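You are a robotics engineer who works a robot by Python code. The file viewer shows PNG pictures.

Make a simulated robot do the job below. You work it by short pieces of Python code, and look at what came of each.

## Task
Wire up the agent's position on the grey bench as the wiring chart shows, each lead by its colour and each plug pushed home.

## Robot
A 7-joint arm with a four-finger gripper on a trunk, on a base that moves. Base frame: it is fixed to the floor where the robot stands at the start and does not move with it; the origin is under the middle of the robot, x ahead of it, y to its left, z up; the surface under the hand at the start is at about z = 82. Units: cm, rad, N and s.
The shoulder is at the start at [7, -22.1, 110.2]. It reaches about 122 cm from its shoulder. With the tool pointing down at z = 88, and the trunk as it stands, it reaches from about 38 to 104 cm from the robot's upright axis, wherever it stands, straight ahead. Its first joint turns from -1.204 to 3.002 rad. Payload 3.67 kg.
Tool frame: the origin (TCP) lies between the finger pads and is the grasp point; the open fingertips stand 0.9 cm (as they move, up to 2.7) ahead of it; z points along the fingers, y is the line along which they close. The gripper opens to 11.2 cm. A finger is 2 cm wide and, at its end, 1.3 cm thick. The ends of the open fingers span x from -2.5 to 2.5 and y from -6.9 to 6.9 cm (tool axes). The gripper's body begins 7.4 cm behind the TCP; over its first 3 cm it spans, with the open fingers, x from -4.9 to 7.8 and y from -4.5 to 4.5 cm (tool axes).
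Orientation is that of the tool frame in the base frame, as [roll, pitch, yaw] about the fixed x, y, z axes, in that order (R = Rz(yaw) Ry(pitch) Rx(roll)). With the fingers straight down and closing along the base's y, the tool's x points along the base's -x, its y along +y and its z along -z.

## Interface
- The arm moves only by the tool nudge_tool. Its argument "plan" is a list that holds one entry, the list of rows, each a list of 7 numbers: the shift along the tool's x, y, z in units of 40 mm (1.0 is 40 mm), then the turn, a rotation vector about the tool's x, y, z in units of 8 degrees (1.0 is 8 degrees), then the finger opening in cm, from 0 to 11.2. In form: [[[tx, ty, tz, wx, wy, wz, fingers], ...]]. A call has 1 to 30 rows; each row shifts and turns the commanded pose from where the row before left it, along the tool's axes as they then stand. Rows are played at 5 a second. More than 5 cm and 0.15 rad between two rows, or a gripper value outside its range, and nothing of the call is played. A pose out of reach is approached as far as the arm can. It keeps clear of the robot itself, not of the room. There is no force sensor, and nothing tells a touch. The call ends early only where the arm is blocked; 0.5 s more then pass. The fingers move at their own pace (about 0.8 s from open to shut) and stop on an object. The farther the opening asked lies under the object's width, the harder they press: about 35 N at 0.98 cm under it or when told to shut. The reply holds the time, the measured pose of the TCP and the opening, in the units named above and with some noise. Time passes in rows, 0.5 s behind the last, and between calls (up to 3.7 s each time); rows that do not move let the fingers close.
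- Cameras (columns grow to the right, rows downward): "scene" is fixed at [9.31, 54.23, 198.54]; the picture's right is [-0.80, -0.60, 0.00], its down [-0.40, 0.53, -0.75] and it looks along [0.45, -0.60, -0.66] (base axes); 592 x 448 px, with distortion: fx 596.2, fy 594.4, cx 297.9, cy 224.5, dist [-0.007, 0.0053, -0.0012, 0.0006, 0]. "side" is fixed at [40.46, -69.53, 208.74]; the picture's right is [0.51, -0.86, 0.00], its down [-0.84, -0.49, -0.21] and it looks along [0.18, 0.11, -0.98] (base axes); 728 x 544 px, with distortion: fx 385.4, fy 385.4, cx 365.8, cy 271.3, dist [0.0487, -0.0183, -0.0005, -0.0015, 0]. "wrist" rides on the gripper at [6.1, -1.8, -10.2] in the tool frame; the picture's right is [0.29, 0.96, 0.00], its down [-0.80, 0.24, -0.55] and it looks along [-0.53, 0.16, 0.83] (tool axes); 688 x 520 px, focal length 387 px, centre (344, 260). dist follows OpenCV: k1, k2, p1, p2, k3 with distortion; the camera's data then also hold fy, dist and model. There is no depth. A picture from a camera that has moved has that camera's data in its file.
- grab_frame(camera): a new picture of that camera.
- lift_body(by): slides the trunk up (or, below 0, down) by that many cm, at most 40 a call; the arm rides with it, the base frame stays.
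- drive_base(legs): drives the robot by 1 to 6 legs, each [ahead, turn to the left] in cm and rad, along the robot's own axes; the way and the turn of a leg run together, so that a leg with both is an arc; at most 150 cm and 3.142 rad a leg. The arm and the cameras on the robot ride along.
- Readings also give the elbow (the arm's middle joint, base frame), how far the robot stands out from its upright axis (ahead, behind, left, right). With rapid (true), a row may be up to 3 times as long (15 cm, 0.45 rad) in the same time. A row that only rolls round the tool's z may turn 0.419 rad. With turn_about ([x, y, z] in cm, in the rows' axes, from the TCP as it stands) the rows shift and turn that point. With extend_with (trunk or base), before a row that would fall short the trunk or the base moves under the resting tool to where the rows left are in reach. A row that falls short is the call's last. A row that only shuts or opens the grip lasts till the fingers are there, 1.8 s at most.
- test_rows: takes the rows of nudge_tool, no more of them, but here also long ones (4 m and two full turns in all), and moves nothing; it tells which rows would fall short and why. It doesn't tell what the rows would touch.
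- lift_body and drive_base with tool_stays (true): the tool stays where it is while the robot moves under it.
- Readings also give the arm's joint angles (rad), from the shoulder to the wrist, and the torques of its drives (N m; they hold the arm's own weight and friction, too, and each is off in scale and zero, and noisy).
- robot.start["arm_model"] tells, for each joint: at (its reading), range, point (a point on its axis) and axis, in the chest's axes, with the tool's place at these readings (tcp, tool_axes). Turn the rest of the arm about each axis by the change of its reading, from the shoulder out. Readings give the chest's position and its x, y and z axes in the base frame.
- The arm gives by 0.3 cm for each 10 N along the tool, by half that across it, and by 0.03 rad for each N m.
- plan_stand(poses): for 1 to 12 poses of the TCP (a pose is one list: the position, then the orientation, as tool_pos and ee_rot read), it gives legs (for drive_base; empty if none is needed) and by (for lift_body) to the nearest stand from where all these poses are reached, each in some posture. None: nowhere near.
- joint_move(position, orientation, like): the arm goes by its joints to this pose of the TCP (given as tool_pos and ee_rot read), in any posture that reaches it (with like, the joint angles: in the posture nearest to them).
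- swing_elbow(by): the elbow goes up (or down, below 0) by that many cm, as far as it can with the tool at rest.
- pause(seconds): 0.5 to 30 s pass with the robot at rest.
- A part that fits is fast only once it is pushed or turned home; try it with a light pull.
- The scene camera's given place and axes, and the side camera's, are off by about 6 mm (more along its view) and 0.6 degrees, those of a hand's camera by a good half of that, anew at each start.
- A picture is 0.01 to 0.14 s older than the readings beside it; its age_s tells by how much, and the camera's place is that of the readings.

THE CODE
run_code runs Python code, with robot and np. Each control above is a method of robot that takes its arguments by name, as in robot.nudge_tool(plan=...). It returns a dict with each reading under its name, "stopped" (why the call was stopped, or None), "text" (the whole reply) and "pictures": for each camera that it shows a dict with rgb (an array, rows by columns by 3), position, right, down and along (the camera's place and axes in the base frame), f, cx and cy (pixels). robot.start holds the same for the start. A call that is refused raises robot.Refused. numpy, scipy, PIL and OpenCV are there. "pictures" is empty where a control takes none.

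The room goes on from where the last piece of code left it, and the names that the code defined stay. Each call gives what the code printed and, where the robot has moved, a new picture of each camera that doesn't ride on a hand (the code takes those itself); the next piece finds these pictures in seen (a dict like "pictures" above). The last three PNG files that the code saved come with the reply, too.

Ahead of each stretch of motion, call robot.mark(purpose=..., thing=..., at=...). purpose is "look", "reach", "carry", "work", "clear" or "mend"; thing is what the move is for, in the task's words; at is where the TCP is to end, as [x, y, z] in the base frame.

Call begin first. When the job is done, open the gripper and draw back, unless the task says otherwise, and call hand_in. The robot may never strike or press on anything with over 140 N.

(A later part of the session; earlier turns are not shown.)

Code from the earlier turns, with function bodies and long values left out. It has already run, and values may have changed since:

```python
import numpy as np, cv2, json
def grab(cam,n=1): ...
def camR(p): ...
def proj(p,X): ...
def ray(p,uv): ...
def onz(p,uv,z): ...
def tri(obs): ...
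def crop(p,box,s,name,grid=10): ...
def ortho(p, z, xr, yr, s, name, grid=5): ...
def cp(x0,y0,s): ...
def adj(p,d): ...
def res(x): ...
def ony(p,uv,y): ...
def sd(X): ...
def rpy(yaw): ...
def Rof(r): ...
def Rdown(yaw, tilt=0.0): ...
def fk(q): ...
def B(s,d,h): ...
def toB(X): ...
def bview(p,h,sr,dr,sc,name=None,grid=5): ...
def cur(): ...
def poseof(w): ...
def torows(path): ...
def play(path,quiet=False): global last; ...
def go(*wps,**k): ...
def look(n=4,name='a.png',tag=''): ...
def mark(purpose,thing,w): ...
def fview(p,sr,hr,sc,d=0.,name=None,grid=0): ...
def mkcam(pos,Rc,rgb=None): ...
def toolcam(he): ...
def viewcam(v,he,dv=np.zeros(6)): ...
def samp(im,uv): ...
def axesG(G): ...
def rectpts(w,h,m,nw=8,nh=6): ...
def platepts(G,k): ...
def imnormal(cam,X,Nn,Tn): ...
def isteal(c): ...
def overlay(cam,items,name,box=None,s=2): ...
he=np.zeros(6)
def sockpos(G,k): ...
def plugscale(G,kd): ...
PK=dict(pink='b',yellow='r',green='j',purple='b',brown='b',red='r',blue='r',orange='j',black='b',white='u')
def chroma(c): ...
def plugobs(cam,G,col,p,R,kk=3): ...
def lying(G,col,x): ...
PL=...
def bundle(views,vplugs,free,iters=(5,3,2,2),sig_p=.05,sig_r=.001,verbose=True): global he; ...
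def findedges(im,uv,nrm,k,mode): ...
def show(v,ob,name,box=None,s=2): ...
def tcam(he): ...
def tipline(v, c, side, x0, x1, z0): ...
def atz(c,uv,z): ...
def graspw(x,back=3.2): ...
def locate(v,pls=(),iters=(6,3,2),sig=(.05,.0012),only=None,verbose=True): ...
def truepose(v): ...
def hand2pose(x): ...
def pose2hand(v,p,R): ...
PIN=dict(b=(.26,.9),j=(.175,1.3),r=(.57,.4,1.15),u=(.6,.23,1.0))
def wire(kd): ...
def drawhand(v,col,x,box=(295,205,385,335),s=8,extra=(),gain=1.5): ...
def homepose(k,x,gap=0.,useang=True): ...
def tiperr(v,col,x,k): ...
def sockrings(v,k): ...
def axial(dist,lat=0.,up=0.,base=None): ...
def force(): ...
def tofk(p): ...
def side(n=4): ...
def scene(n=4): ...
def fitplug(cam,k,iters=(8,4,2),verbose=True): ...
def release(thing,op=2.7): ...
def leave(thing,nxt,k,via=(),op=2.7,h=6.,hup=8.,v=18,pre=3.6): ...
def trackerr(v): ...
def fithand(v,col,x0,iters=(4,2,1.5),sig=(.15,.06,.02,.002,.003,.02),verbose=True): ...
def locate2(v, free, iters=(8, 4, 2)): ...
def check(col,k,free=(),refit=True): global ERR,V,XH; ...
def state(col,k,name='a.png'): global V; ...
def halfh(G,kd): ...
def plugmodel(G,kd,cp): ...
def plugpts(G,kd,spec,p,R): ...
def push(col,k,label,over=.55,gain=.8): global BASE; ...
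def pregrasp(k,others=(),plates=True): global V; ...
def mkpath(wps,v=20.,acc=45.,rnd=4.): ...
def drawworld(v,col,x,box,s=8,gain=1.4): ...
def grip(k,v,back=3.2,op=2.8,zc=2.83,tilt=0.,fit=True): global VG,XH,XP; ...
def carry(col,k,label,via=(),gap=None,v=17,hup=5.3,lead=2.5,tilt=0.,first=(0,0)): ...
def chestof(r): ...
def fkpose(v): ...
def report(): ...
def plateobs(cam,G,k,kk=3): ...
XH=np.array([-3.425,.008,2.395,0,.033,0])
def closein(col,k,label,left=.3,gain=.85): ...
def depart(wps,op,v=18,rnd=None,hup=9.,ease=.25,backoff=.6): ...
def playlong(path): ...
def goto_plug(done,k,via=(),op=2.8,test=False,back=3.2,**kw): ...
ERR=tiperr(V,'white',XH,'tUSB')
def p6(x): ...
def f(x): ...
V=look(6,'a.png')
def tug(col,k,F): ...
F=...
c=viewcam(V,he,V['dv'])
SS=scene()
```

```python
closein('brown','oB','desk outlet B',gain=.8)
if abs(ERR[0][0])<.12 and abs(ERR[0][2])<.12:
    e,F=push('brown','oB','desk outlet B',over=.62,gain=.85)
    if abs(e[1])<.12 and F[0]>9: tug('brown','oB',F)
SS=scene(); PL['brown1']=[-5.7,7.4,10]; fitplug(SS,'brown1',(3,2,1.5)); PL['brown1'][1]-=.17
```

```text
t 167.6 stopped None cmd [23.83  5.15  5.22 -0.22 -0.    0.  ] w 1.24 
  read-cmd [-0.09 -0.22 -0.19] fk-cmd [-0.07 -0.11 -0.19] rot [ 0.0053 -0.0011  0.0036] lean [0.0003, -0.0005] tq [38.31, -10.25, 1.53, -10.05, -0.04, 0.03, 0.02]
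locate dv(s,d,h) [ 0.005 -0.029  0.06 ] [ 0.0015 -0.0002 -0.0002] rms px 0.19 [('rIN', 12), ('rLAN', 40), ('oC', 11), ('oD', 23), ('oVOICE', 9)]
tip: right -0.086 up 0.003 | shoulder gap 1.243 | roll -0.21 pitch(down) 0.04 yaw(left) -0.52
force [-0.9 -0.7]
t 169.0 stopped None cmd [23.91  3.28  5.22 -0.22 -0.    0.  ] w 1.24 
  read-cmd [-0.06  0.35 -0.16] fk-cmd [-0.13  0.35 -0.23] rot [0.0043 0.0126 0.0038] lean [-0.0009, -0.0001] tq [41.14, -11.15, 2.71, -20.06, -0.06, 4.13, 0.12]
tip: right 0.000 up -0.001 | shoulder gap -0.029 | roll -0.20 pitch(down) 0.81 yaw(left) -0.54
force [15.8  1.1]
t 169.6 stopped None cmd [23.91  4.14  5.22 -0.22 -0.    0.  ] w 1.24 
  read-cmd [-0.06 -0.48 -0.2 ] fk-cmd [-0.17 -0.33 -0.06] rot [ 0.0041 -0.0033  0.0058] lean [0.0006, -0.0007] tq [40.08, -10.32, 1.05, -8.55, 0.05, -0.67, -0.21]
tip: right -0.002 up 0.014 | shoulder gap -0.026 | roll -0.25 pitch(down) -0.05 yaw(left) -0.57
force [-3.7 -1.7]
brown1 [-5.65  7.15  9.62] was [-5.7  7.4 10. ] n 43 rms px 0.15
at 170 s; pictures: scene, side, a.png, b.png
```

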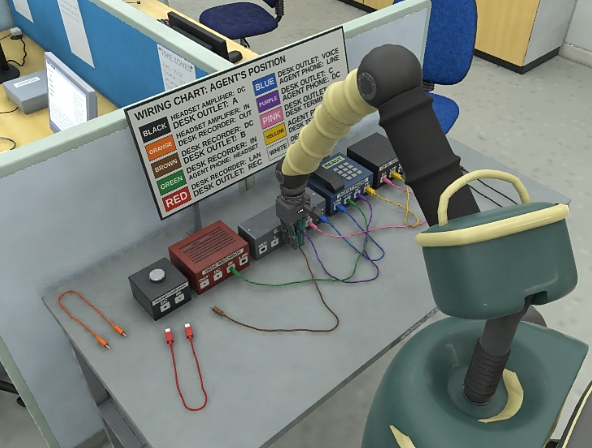

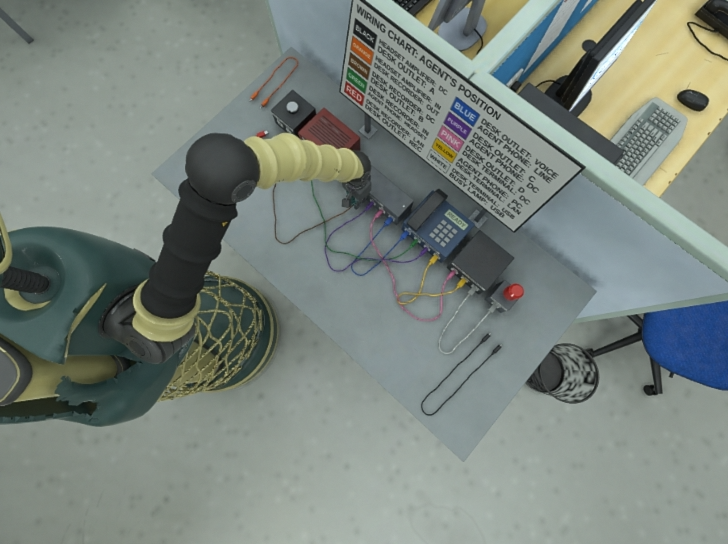

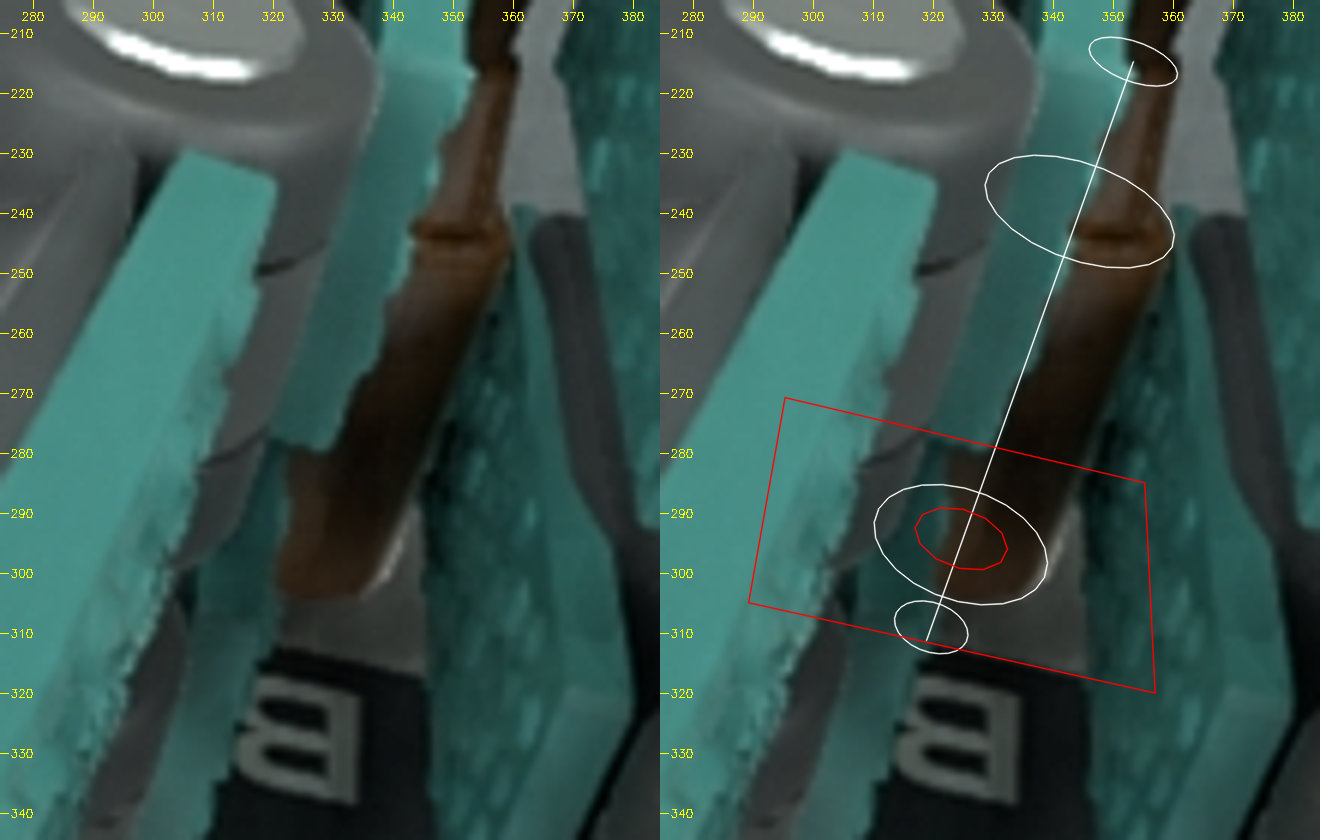

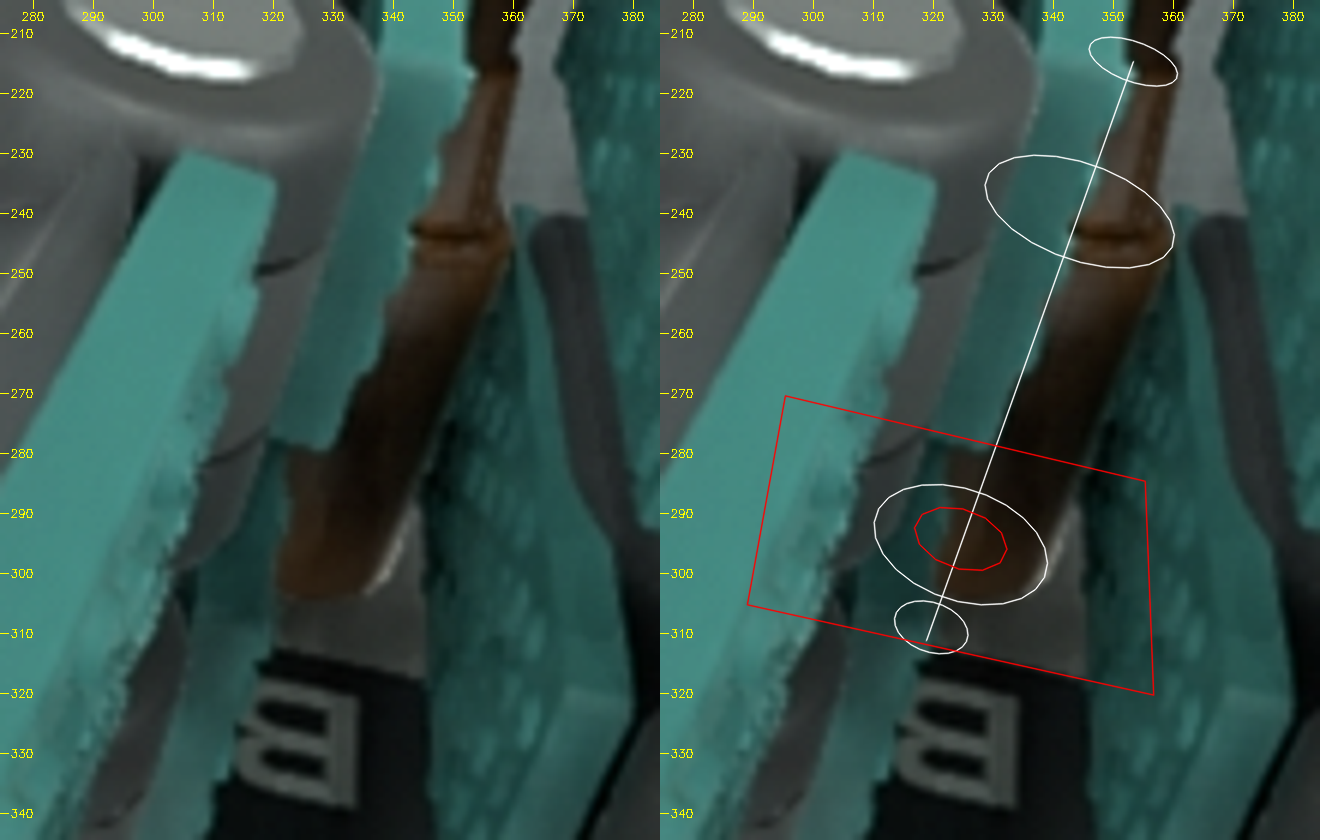

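```python
goto_plug('brown lead plug','brown1',via=[[2,10,10,8,0,3.6]],op=2.8,v=21)
pregrasp('brown1',others=('red2',))
```

```text
t 172.9 stopped None cmd [-5.12 10.13  6.    9.62 -0.    3.6 ] w 3.58 
  read-cmd [-0.11 -0.06 -0.16] fk-cmd [-0.09  0.   -0.06] rot [-0.001  -0.0011  0.0001] lean [0.0002, -0.0003] tq [38.74, 4.72, 0.21, -8.23, -0.12, 0.18, 0.02]
locate dv(s,d,h) [ 0.002 -0.041 -0.075] [-0.0007  0.0006 -0.0005] rms px 0.2 [('aIN', 40), ('rOUT', 10), ('rDC', 31), ('rIN', 19)]
brown1 [-5.71  6.9  10.37] was [-5.65  6.98  9.62] n 43 rms px 0.19
red2 [-14.17   7.81 -21.8 ] was [-14.21   7.84 -22.79] n 9 rms px 0.08
at 173 s; pictures: scene, side, a.png
```

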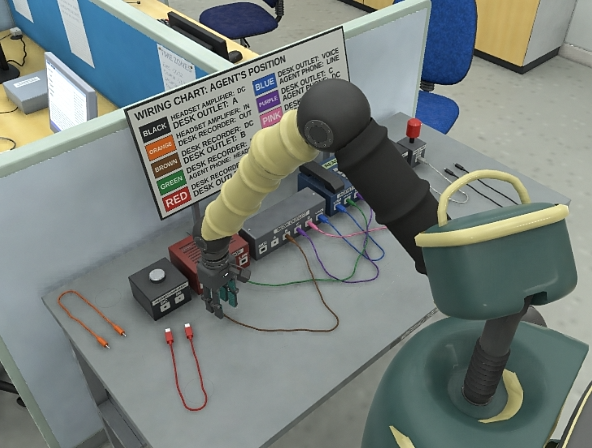

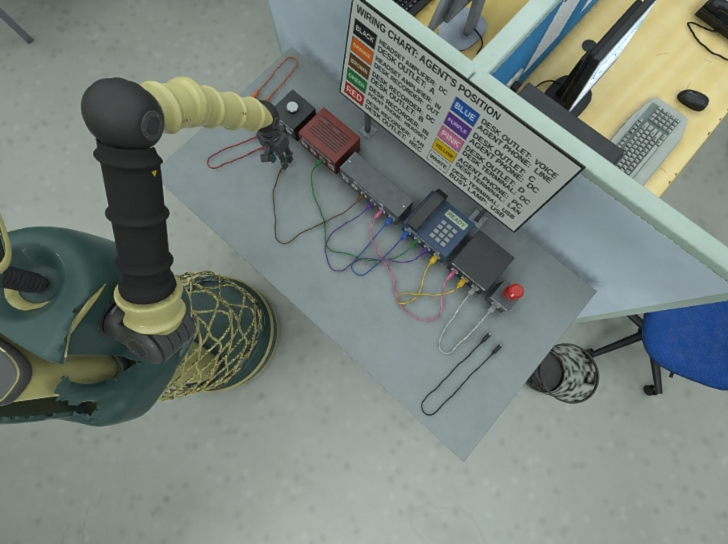

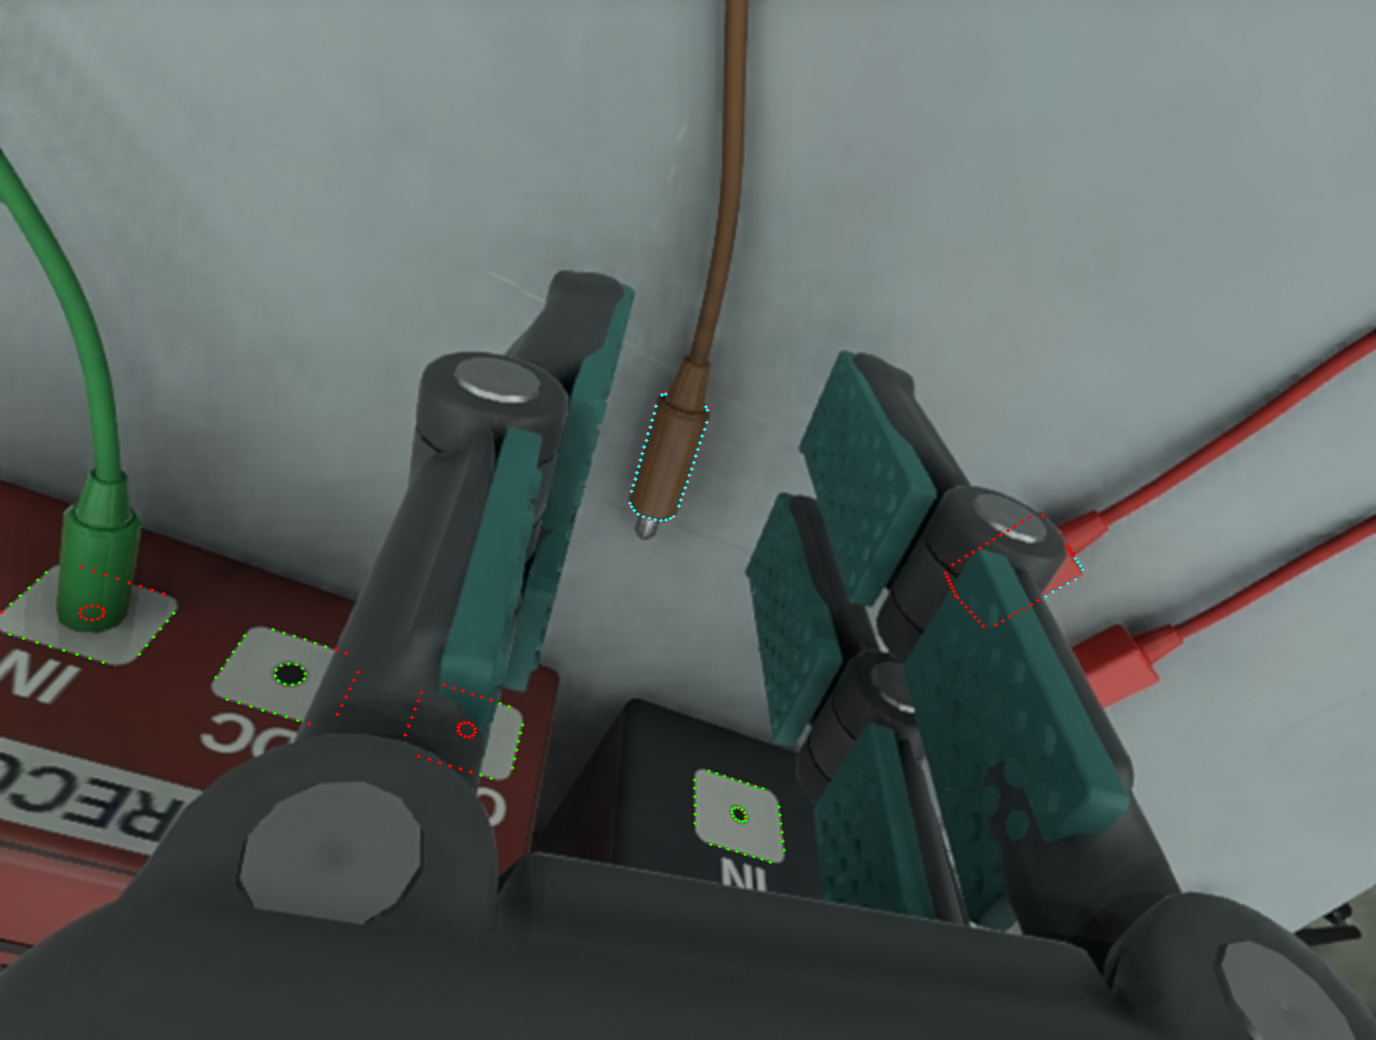

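```python
def carry(col,k,label,via=(),gap=None,v=17,hup=5.3,lead=2.5,tilt=0.,first=(0,0),dz=.03):
    gap=gap or PIN[PK[col]][-1]+.9
    x=XH.copy(); x[3:]=0; x[4]=np.radians(tilt)
    hp=homepose(k,x,gap); hp[2]+=dz; c_=cur()
    mark('carry','%s lead plug to %s'%(col,label),hp)
    wps=[[c_[0]+first[0],c_[1]+first[1],hup,c_[3],tilt,0],*[[*w[:4],tilt,0] for w in via],hp+[0,lead,0,0,0,0],hp]
    path=mkpath(wps,v=v,acc=35,rnd=[2 if hup<8 else 4]+[6]*len(via)+[2])
    while len(path)>30:
        n=min(30,len(path)-8); play(path[:n],quiet=True); path=path[n:]
    play(path)
grip('brown1',V,back=3.2,op=2.8,zc=2.83)
assert 1.05<VG['w']<1.45,VG['w']
carry('brown','rDC','desk recorder DC',hup=5.2,first=(1,0),v=11,dz=0)
check('brown','rDC')
```

```text
t 174.8 stopped None cmd [-5.08 10.07  2.55 10.37 -0.    0.  ] w 1.28 
  read-cmd [ 0.06 -0.16 -0.14] fk-cmd [ 0.06 -0.14 -0.08] rot [ 0.0001 -0.0008  0.0016] lean [-0.0001, -0.0002] tq [37.13, 3.78, 0.27, -7.82, 0.05, 0.31, 0.0]
as it lay [-3.057e+00  1.580e-01  2.113e+00  1.000e-03  0.000e+00  2.000e-03] tcp over bench by joints 2.589 by command 2.780
in hand [-3.051 -0.005  2.114 -0.     0.    -0.006] prior [-3.057  0.     2.113  0.     0.     0.   ] n 15 rms px 0.26
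t 176.7 stopped None cmd [ 0.41  5.4   5.05 -0.22 -0.    0.  ] w 1.24 
  read-cmd [-0.11 -0.4  -0.06] fk-cmd [-0.1  -0.17 -0.05] rot [ 0.0006 -0.003   0.0043] lean [0.0003, 0.0] tq [40.44, 1.63, -0.98, -7.98, -0.04, 0.15, 0.05]
locate dv(s,d,h) [ 0.049 -0.082  0.058] [-0.0014 -0.0001  0.0004] rms px 0.23 [('aDC', 40), ('aIN', 36), ('rDC', 17), ('rIN', 10), ('rLAN', 40)]
in hand [-3.143e+00  2.100e-02  2.112e+00 -0.000e+00  0.000e+00 -1.000e-03] prior [-3.051 -0.005  2.114 -0.     0.    -0.006] n 5 rms px 0.58
tip: right -0.061 up 0.027 | shoulder gap 1.448 | roll -0.11 pitch(down) -0.18 yaw(left) -0.26
force [-0.6 -0.4]
at 177 s; pictures: scene, side, a.png, b.png
```

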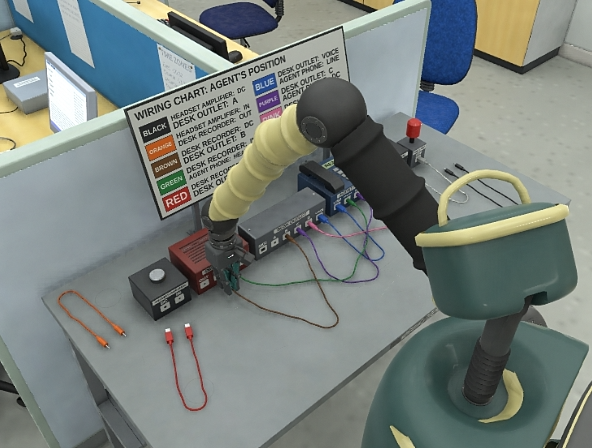

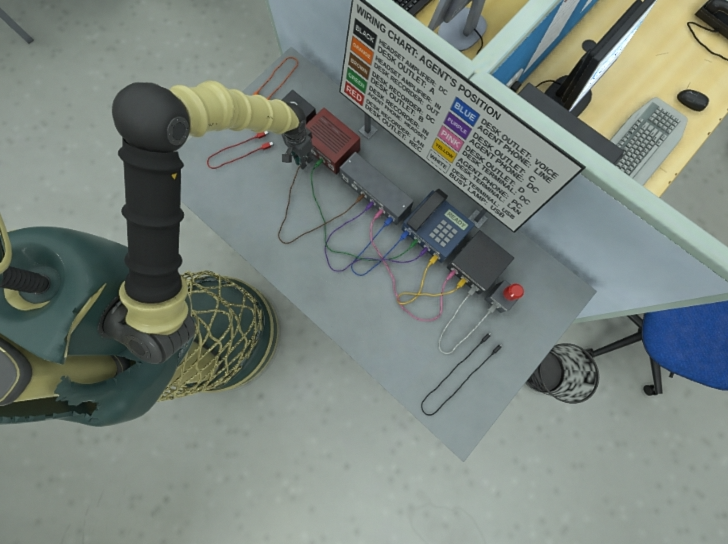

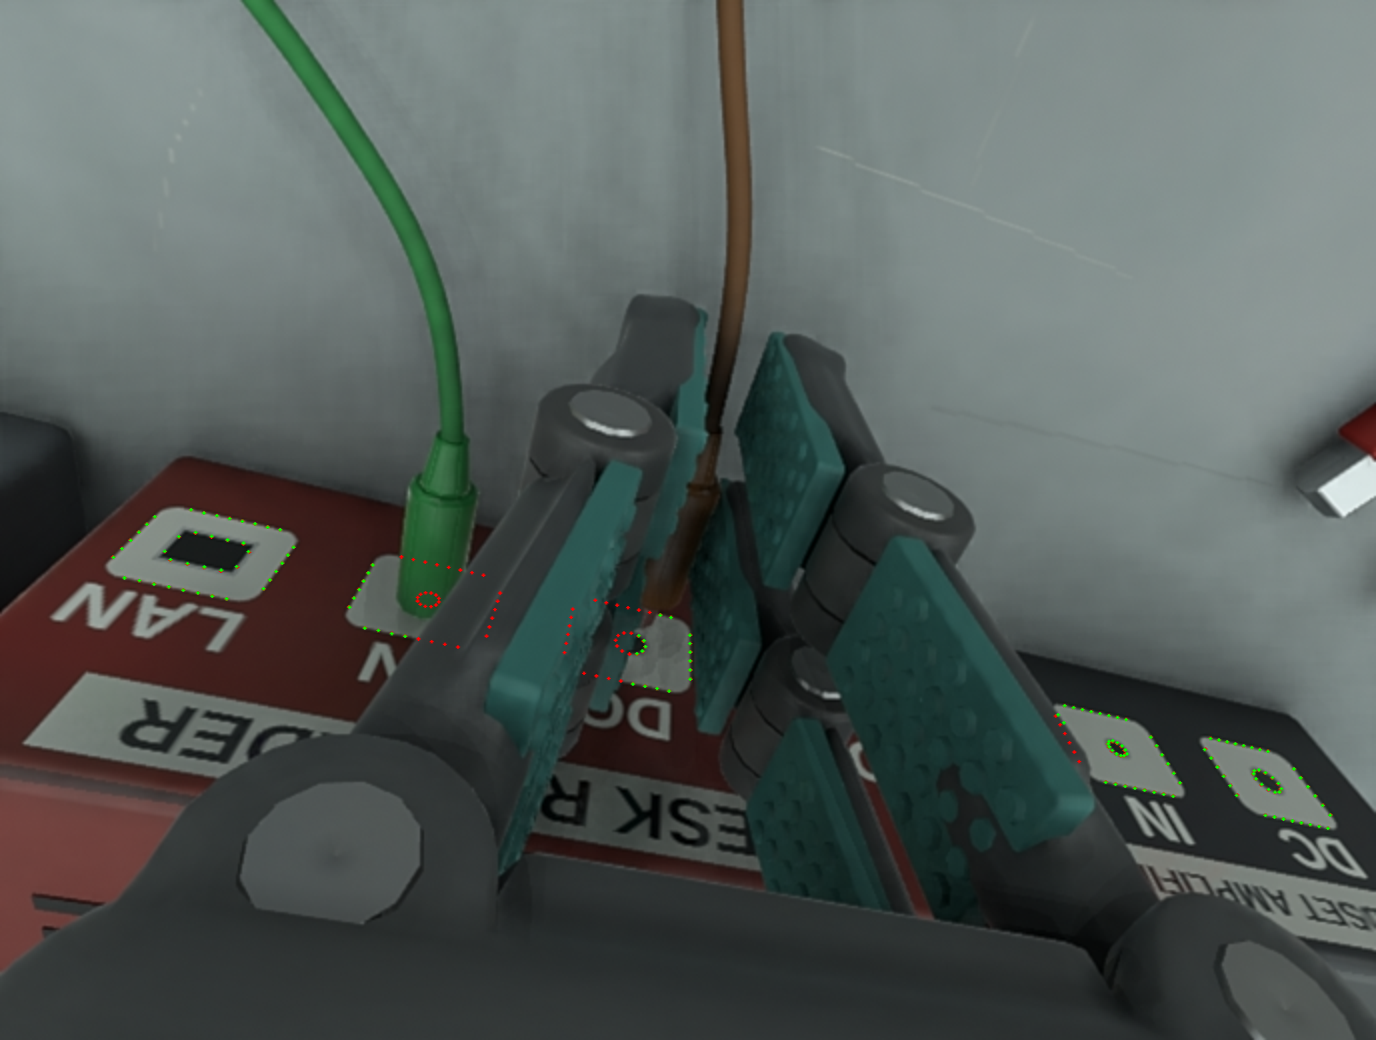

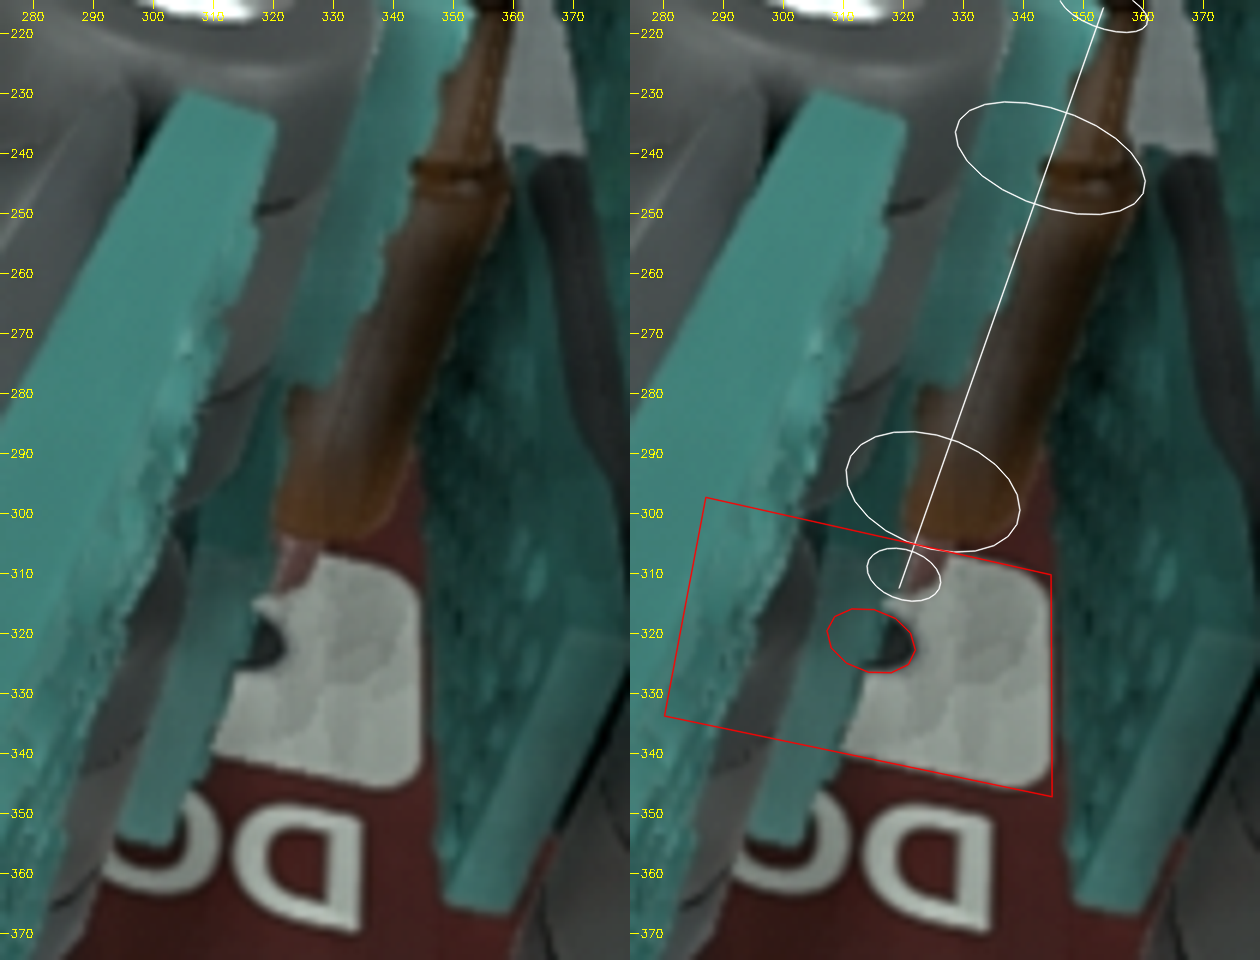

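```python
XH=np.array([-3.07,-.003,2.125,0,0,-.004]); ERR=tiperr(V,'brown',XH,'rDC')
e,F=push('brown','rDC','desk recorder DC',over=.66,gain=.85)
if abs(e[1])<.12 and F[0]>9: tug('brown','rDC',F)
```

```text
tip: right -0.034 up 0.014 | shoulder gap 1.521 | roll -0.11 pitch(down) -0.19 yaw(left) -0.45
t 177.9 stopped None cmd [ 0.45  3.22  5.04 -0.22 -0.    0.  ] w 1.24 
  read-cmd [-0.21  0.39 -0.09] fk-cmd [-0.14  0.3  -0.07] rot [0.0025 0.0075 0.0023] lean [-0.0011, -0.0001] tq [41.23, 3.43, -3.36, -18.27, -0.31, 3.69, -0.01]
tip: right 0.022 up -0.008 | shoulder gap -0.006 | roll -0.13 pitch(down) 0.42 yaw(left) -0.41
force [14. -1.]
t 178.5 stopped None cmd [ 0.45  4.03  5.04 -0.22 -0.    0.  ] w 1.24 
  read-cmd [-0.2  -0.39 -0.13] fk-cmd [-0.01 -0.38  0.11] rot [ 0.0008 -0.0085  0.0033] lean [0.0006, -0.0003] tq [41.1, 1.89, 0.56, -7.16, 0.0, -1.4, -0.09]
tip: right 0.021 up 0.009 | shoulder gap 0.001 | roll -0.10 pitch(down) -0.39 yaw(left) -0.40
force [-6.9  0.5]
at 179 s; pictures: scene, side, a.png, b.png
```

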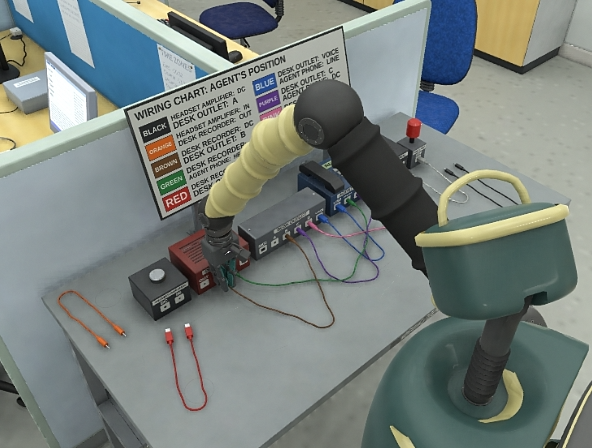

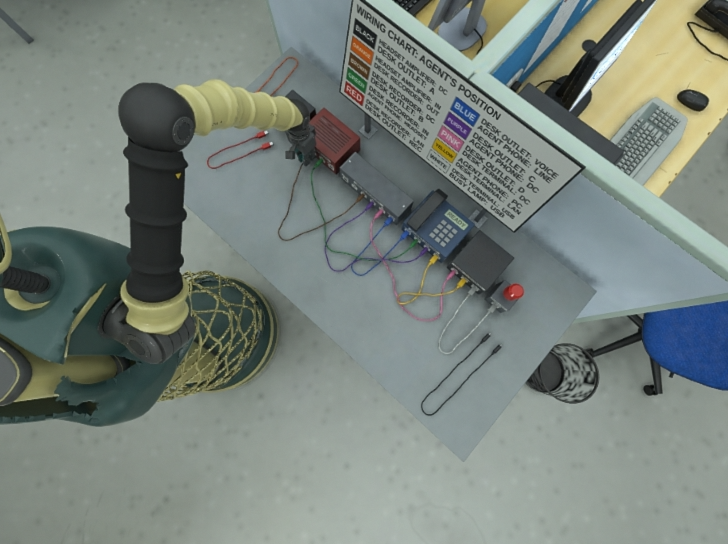

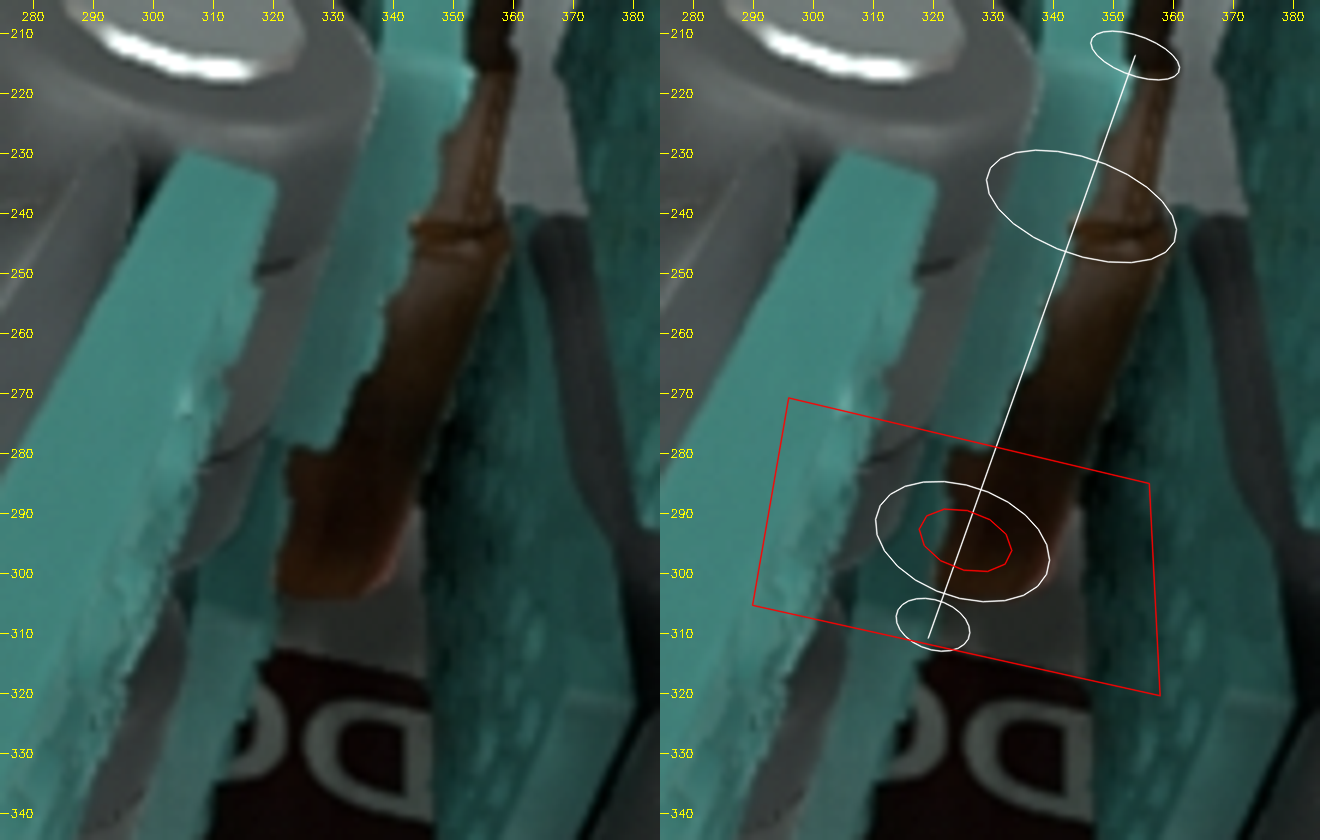

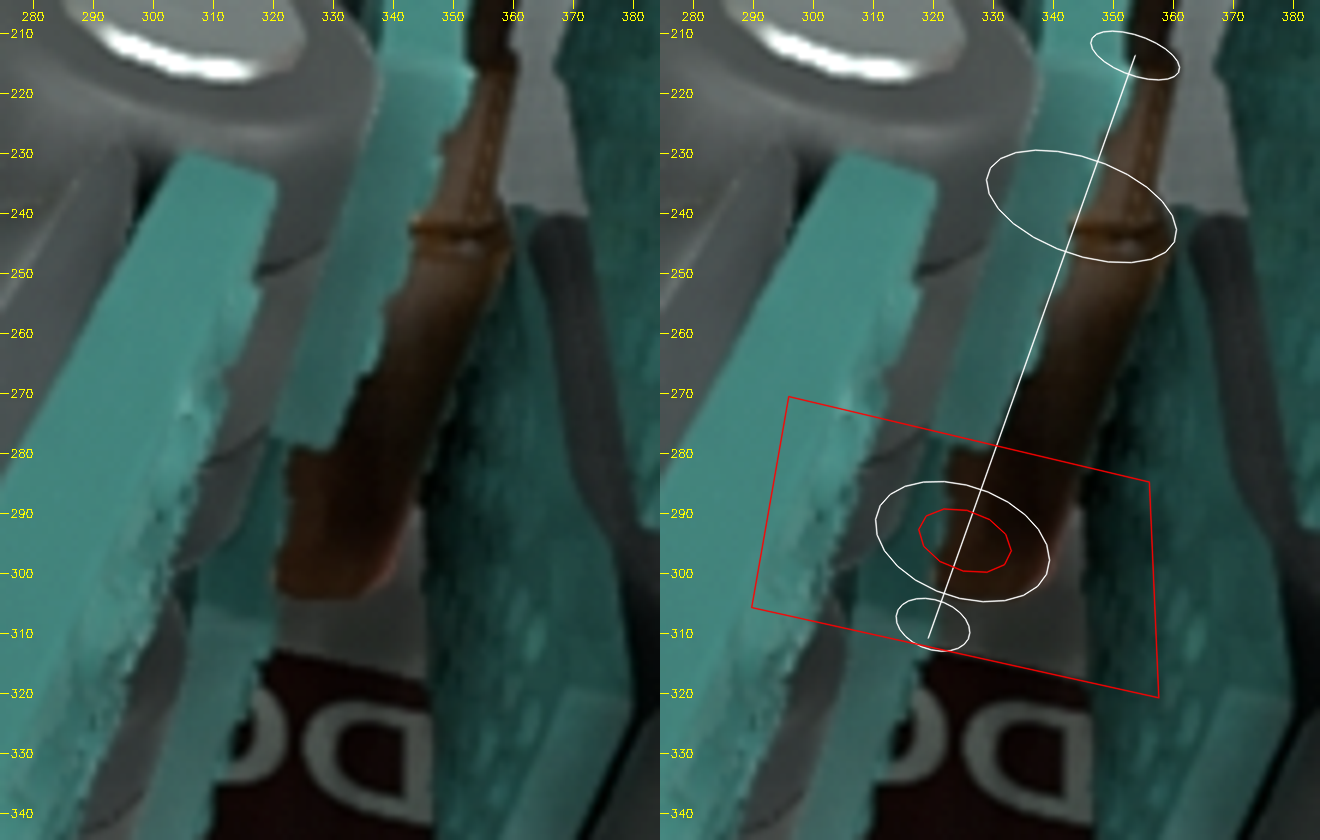

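```python
PL['red2']=[-14.21,7.84,-22.8]
goto_plug('brown lead plug','red2',via=[[-11,10,9,-17,0,3.6]],op=2.8,v=18,ease=.3)
pregrasp('red2',others=())
```

```text
t 181.3 stopped None cmd [-15.45  10.79   6.   -22.8   -0.     3.6 ] w 3.54 
  read-cmd [ 0.05 -0.16  0.02] fk-cmd [ 0.02 -0.04 -0.15] rot [ 0.0015  0.0002 -0.0027] lean [0.0003, -0.0003] tq [37.62, 9.75, 0.37, -10.92, -0.03, 0.3, -0.04]
locate dv(s,d,h) [ 0.118 -0.103  0.056] [-0.     -0.0002  0.0008] rms px 0.21 [('aDC', 40), ('aIN', 40), ('rDC', 16), ('rIN', 12)]
red2 [-14.14   7.83 -22.92] was [-14.21   7.84 -22.8 ] n 47 rms px 0.25
at 181 s; pictures: scene, side, a.png
```

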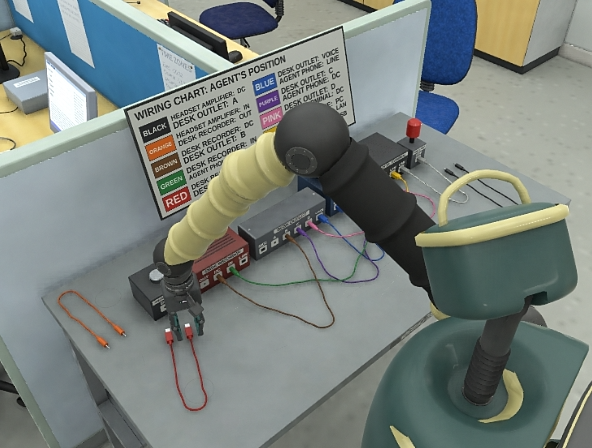

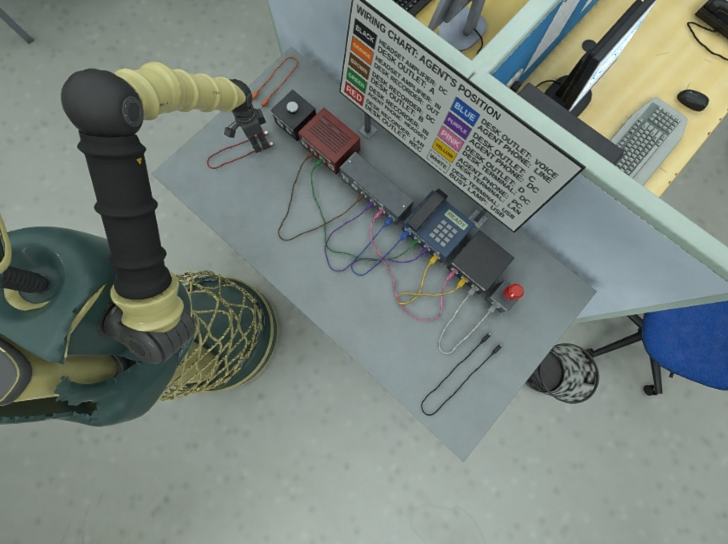

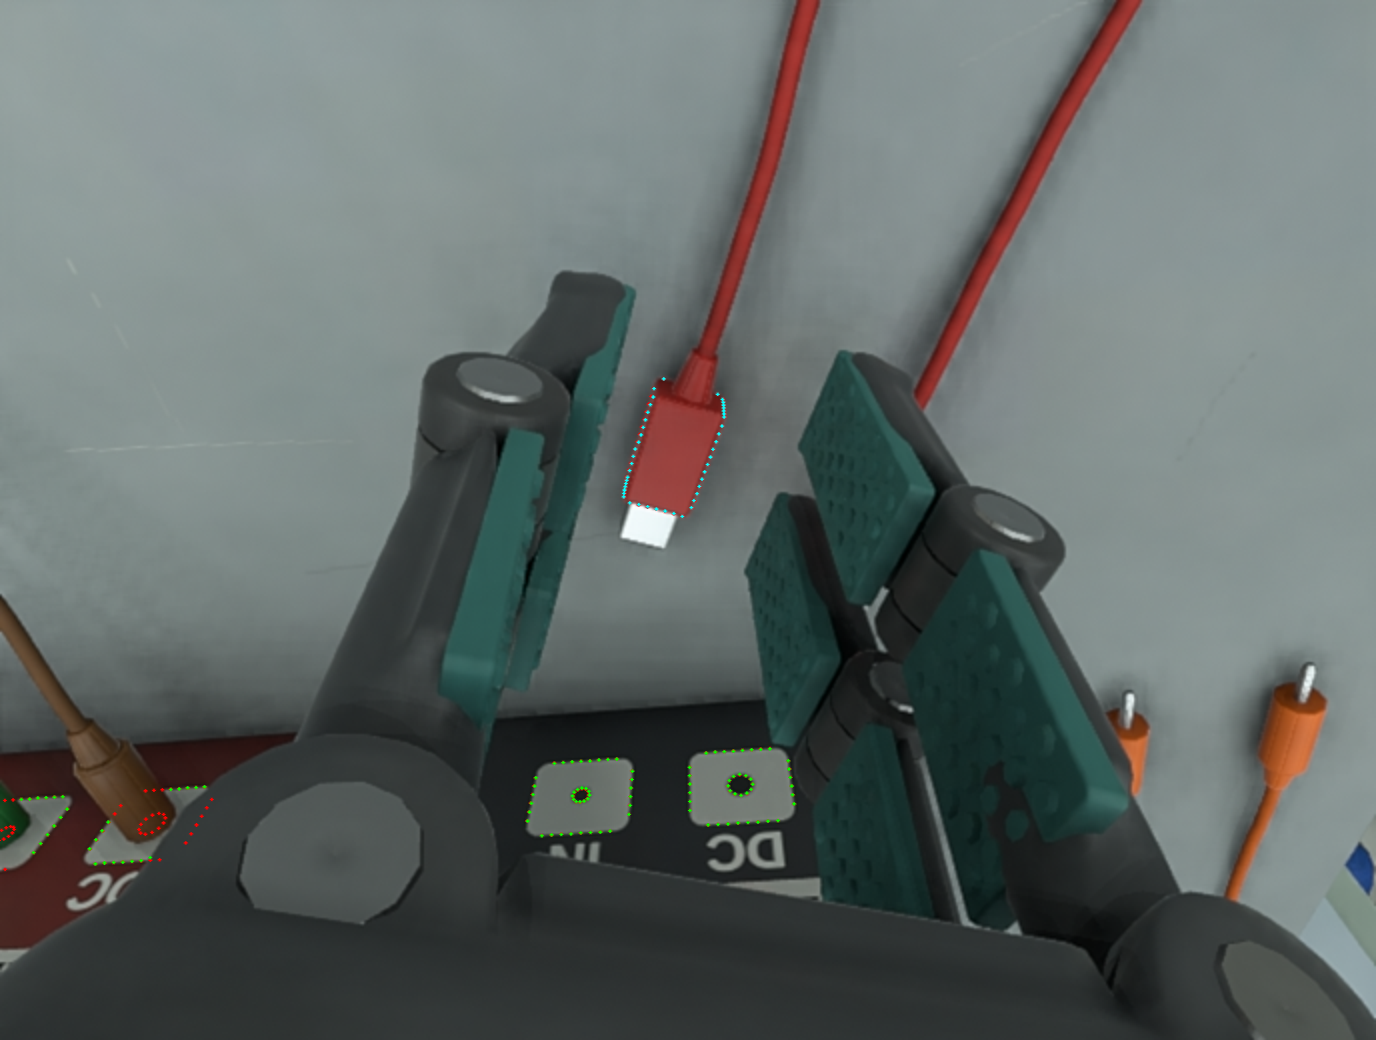

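```python
PL['orange1']=[-32.0,0.0,186]; PL['orange2']=[-27.3,-.6,185]
SS=scene()
for k in ('orange1','orange2'): fitplug(SS,k,(3,2,1.5))
old=dict((k,list(PL[k])) for k in ('orange1','orange2'))
c=viewcam(V,he,V['dv'])
for k in ('orange1','orange2'): fitplug(c,k,(6,3,2))
print(old)
grip('red2',V,back=3.2,op=2.9,zc=2.83)
assert 1.45<VG['w']<1.8,VG['w']
carry('red','oREC','desk outlet REC',via=[[12,14,10,-3]],hup=11,first=(3,2.5),v=17)
check('red','oREC')
SS=scene(); bview(SS,.55,(-35,45),(-3,45),16,'c.png',1)
```

```text
orange1 [-31.53  -0.84 187.15] was [-32.   0. 186.] n 42 rms px 0.22
orange2 [-26.79  -1.43 187.3 ] was [-27.3  -0.6 185. ] n 41 rms px 0.21
orange1 [-31.59  -0.79 186.33] was [-31.53  -0.84 187.15] n 39 rms px 0.21
orange2 [-26.84  -1.35 187.09] was [-26.79  -1.43 187.3 ] n 19 rms px 0.14
{'orange1': [np.float64(-31.53207530412995), np.float64(-0.8419787448953769), np.float64(187.15040901880673)], 'orange2': [np.float64(-26.788410845975047), np.float64(-1.434850605289919), np.float64(187.29978481520553)]}
t 183.4 stopped None cmd [-15.48  10.85   2.55 -22.92  -0.     0.  ] w 1.63 
  read-cmd [-0.05 -0.28 -0.13] fk-cmd [-0.09 -0.25  0.03] rot [0.0019 0.0009 0.0012] lean [0.0002, -0.0001] tq [39.91, 9.81, 0.53, -9.87, -0.08, 0.29, -0.09]
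as it lay [-2.965e+00 -1.650e-01  2.245e+00  2.000e-03 -1.000e-03  0.000e+00] tcp over bench by joints 2.829 by command 2.780
in hand [-3.082e+00  4.200e-02  2.241e+00  0.000e+00 -1.000e-03  8.000e-03] prior [-2.965e+00  0.000e+00  2.245e+00  0.000e+00 -1.000e-03  0.000e+00] n 24 rms px 0.24
t 187.2 stopped None cmd [15.54  5.69  5.21 -0.22 -0.    0.  ] w 1.59 
  read-cmd [-0.07 -0.14 -0.26] fk-cmd [ 0.02 -0.07 -0.16] rot [ 0.0032 -0.0001 -0.0015] lean [0.0001, -0.0001] tq [37.97, -7.54, 3.3, -9.82, -0.16, -0.09, -0.07]
locate dv(s,d,h) [ 0.034 -0.025 -0.009] [ 0.0001  0.0004 -0.0013] rms px 0.19 [('rOUT', 18), ('rDC', 23), ('rIN', 8), ('oREC', 17), ('oA', 17), ('oB', 20), ('oC', 10)]
in hand [-3.119e+00  4.100e-02  2.239e+00  0.000e+00 -1.000e-03  5.000e-03] prior [-3.082e+00  4.200e-02  2.241e+00  0.000e+00 -1.000e-03  8.000e-03] n 17 rms px 0.23
tip: right 0.052 up -0.135 | shoulder gap 1.867 | roll -0.18 pitch(down) -0.03 yaw(left) 0.30
force [-1.2  1. ]
at 187 s; pictures: scene, side, a.png, b.png, c.png
```

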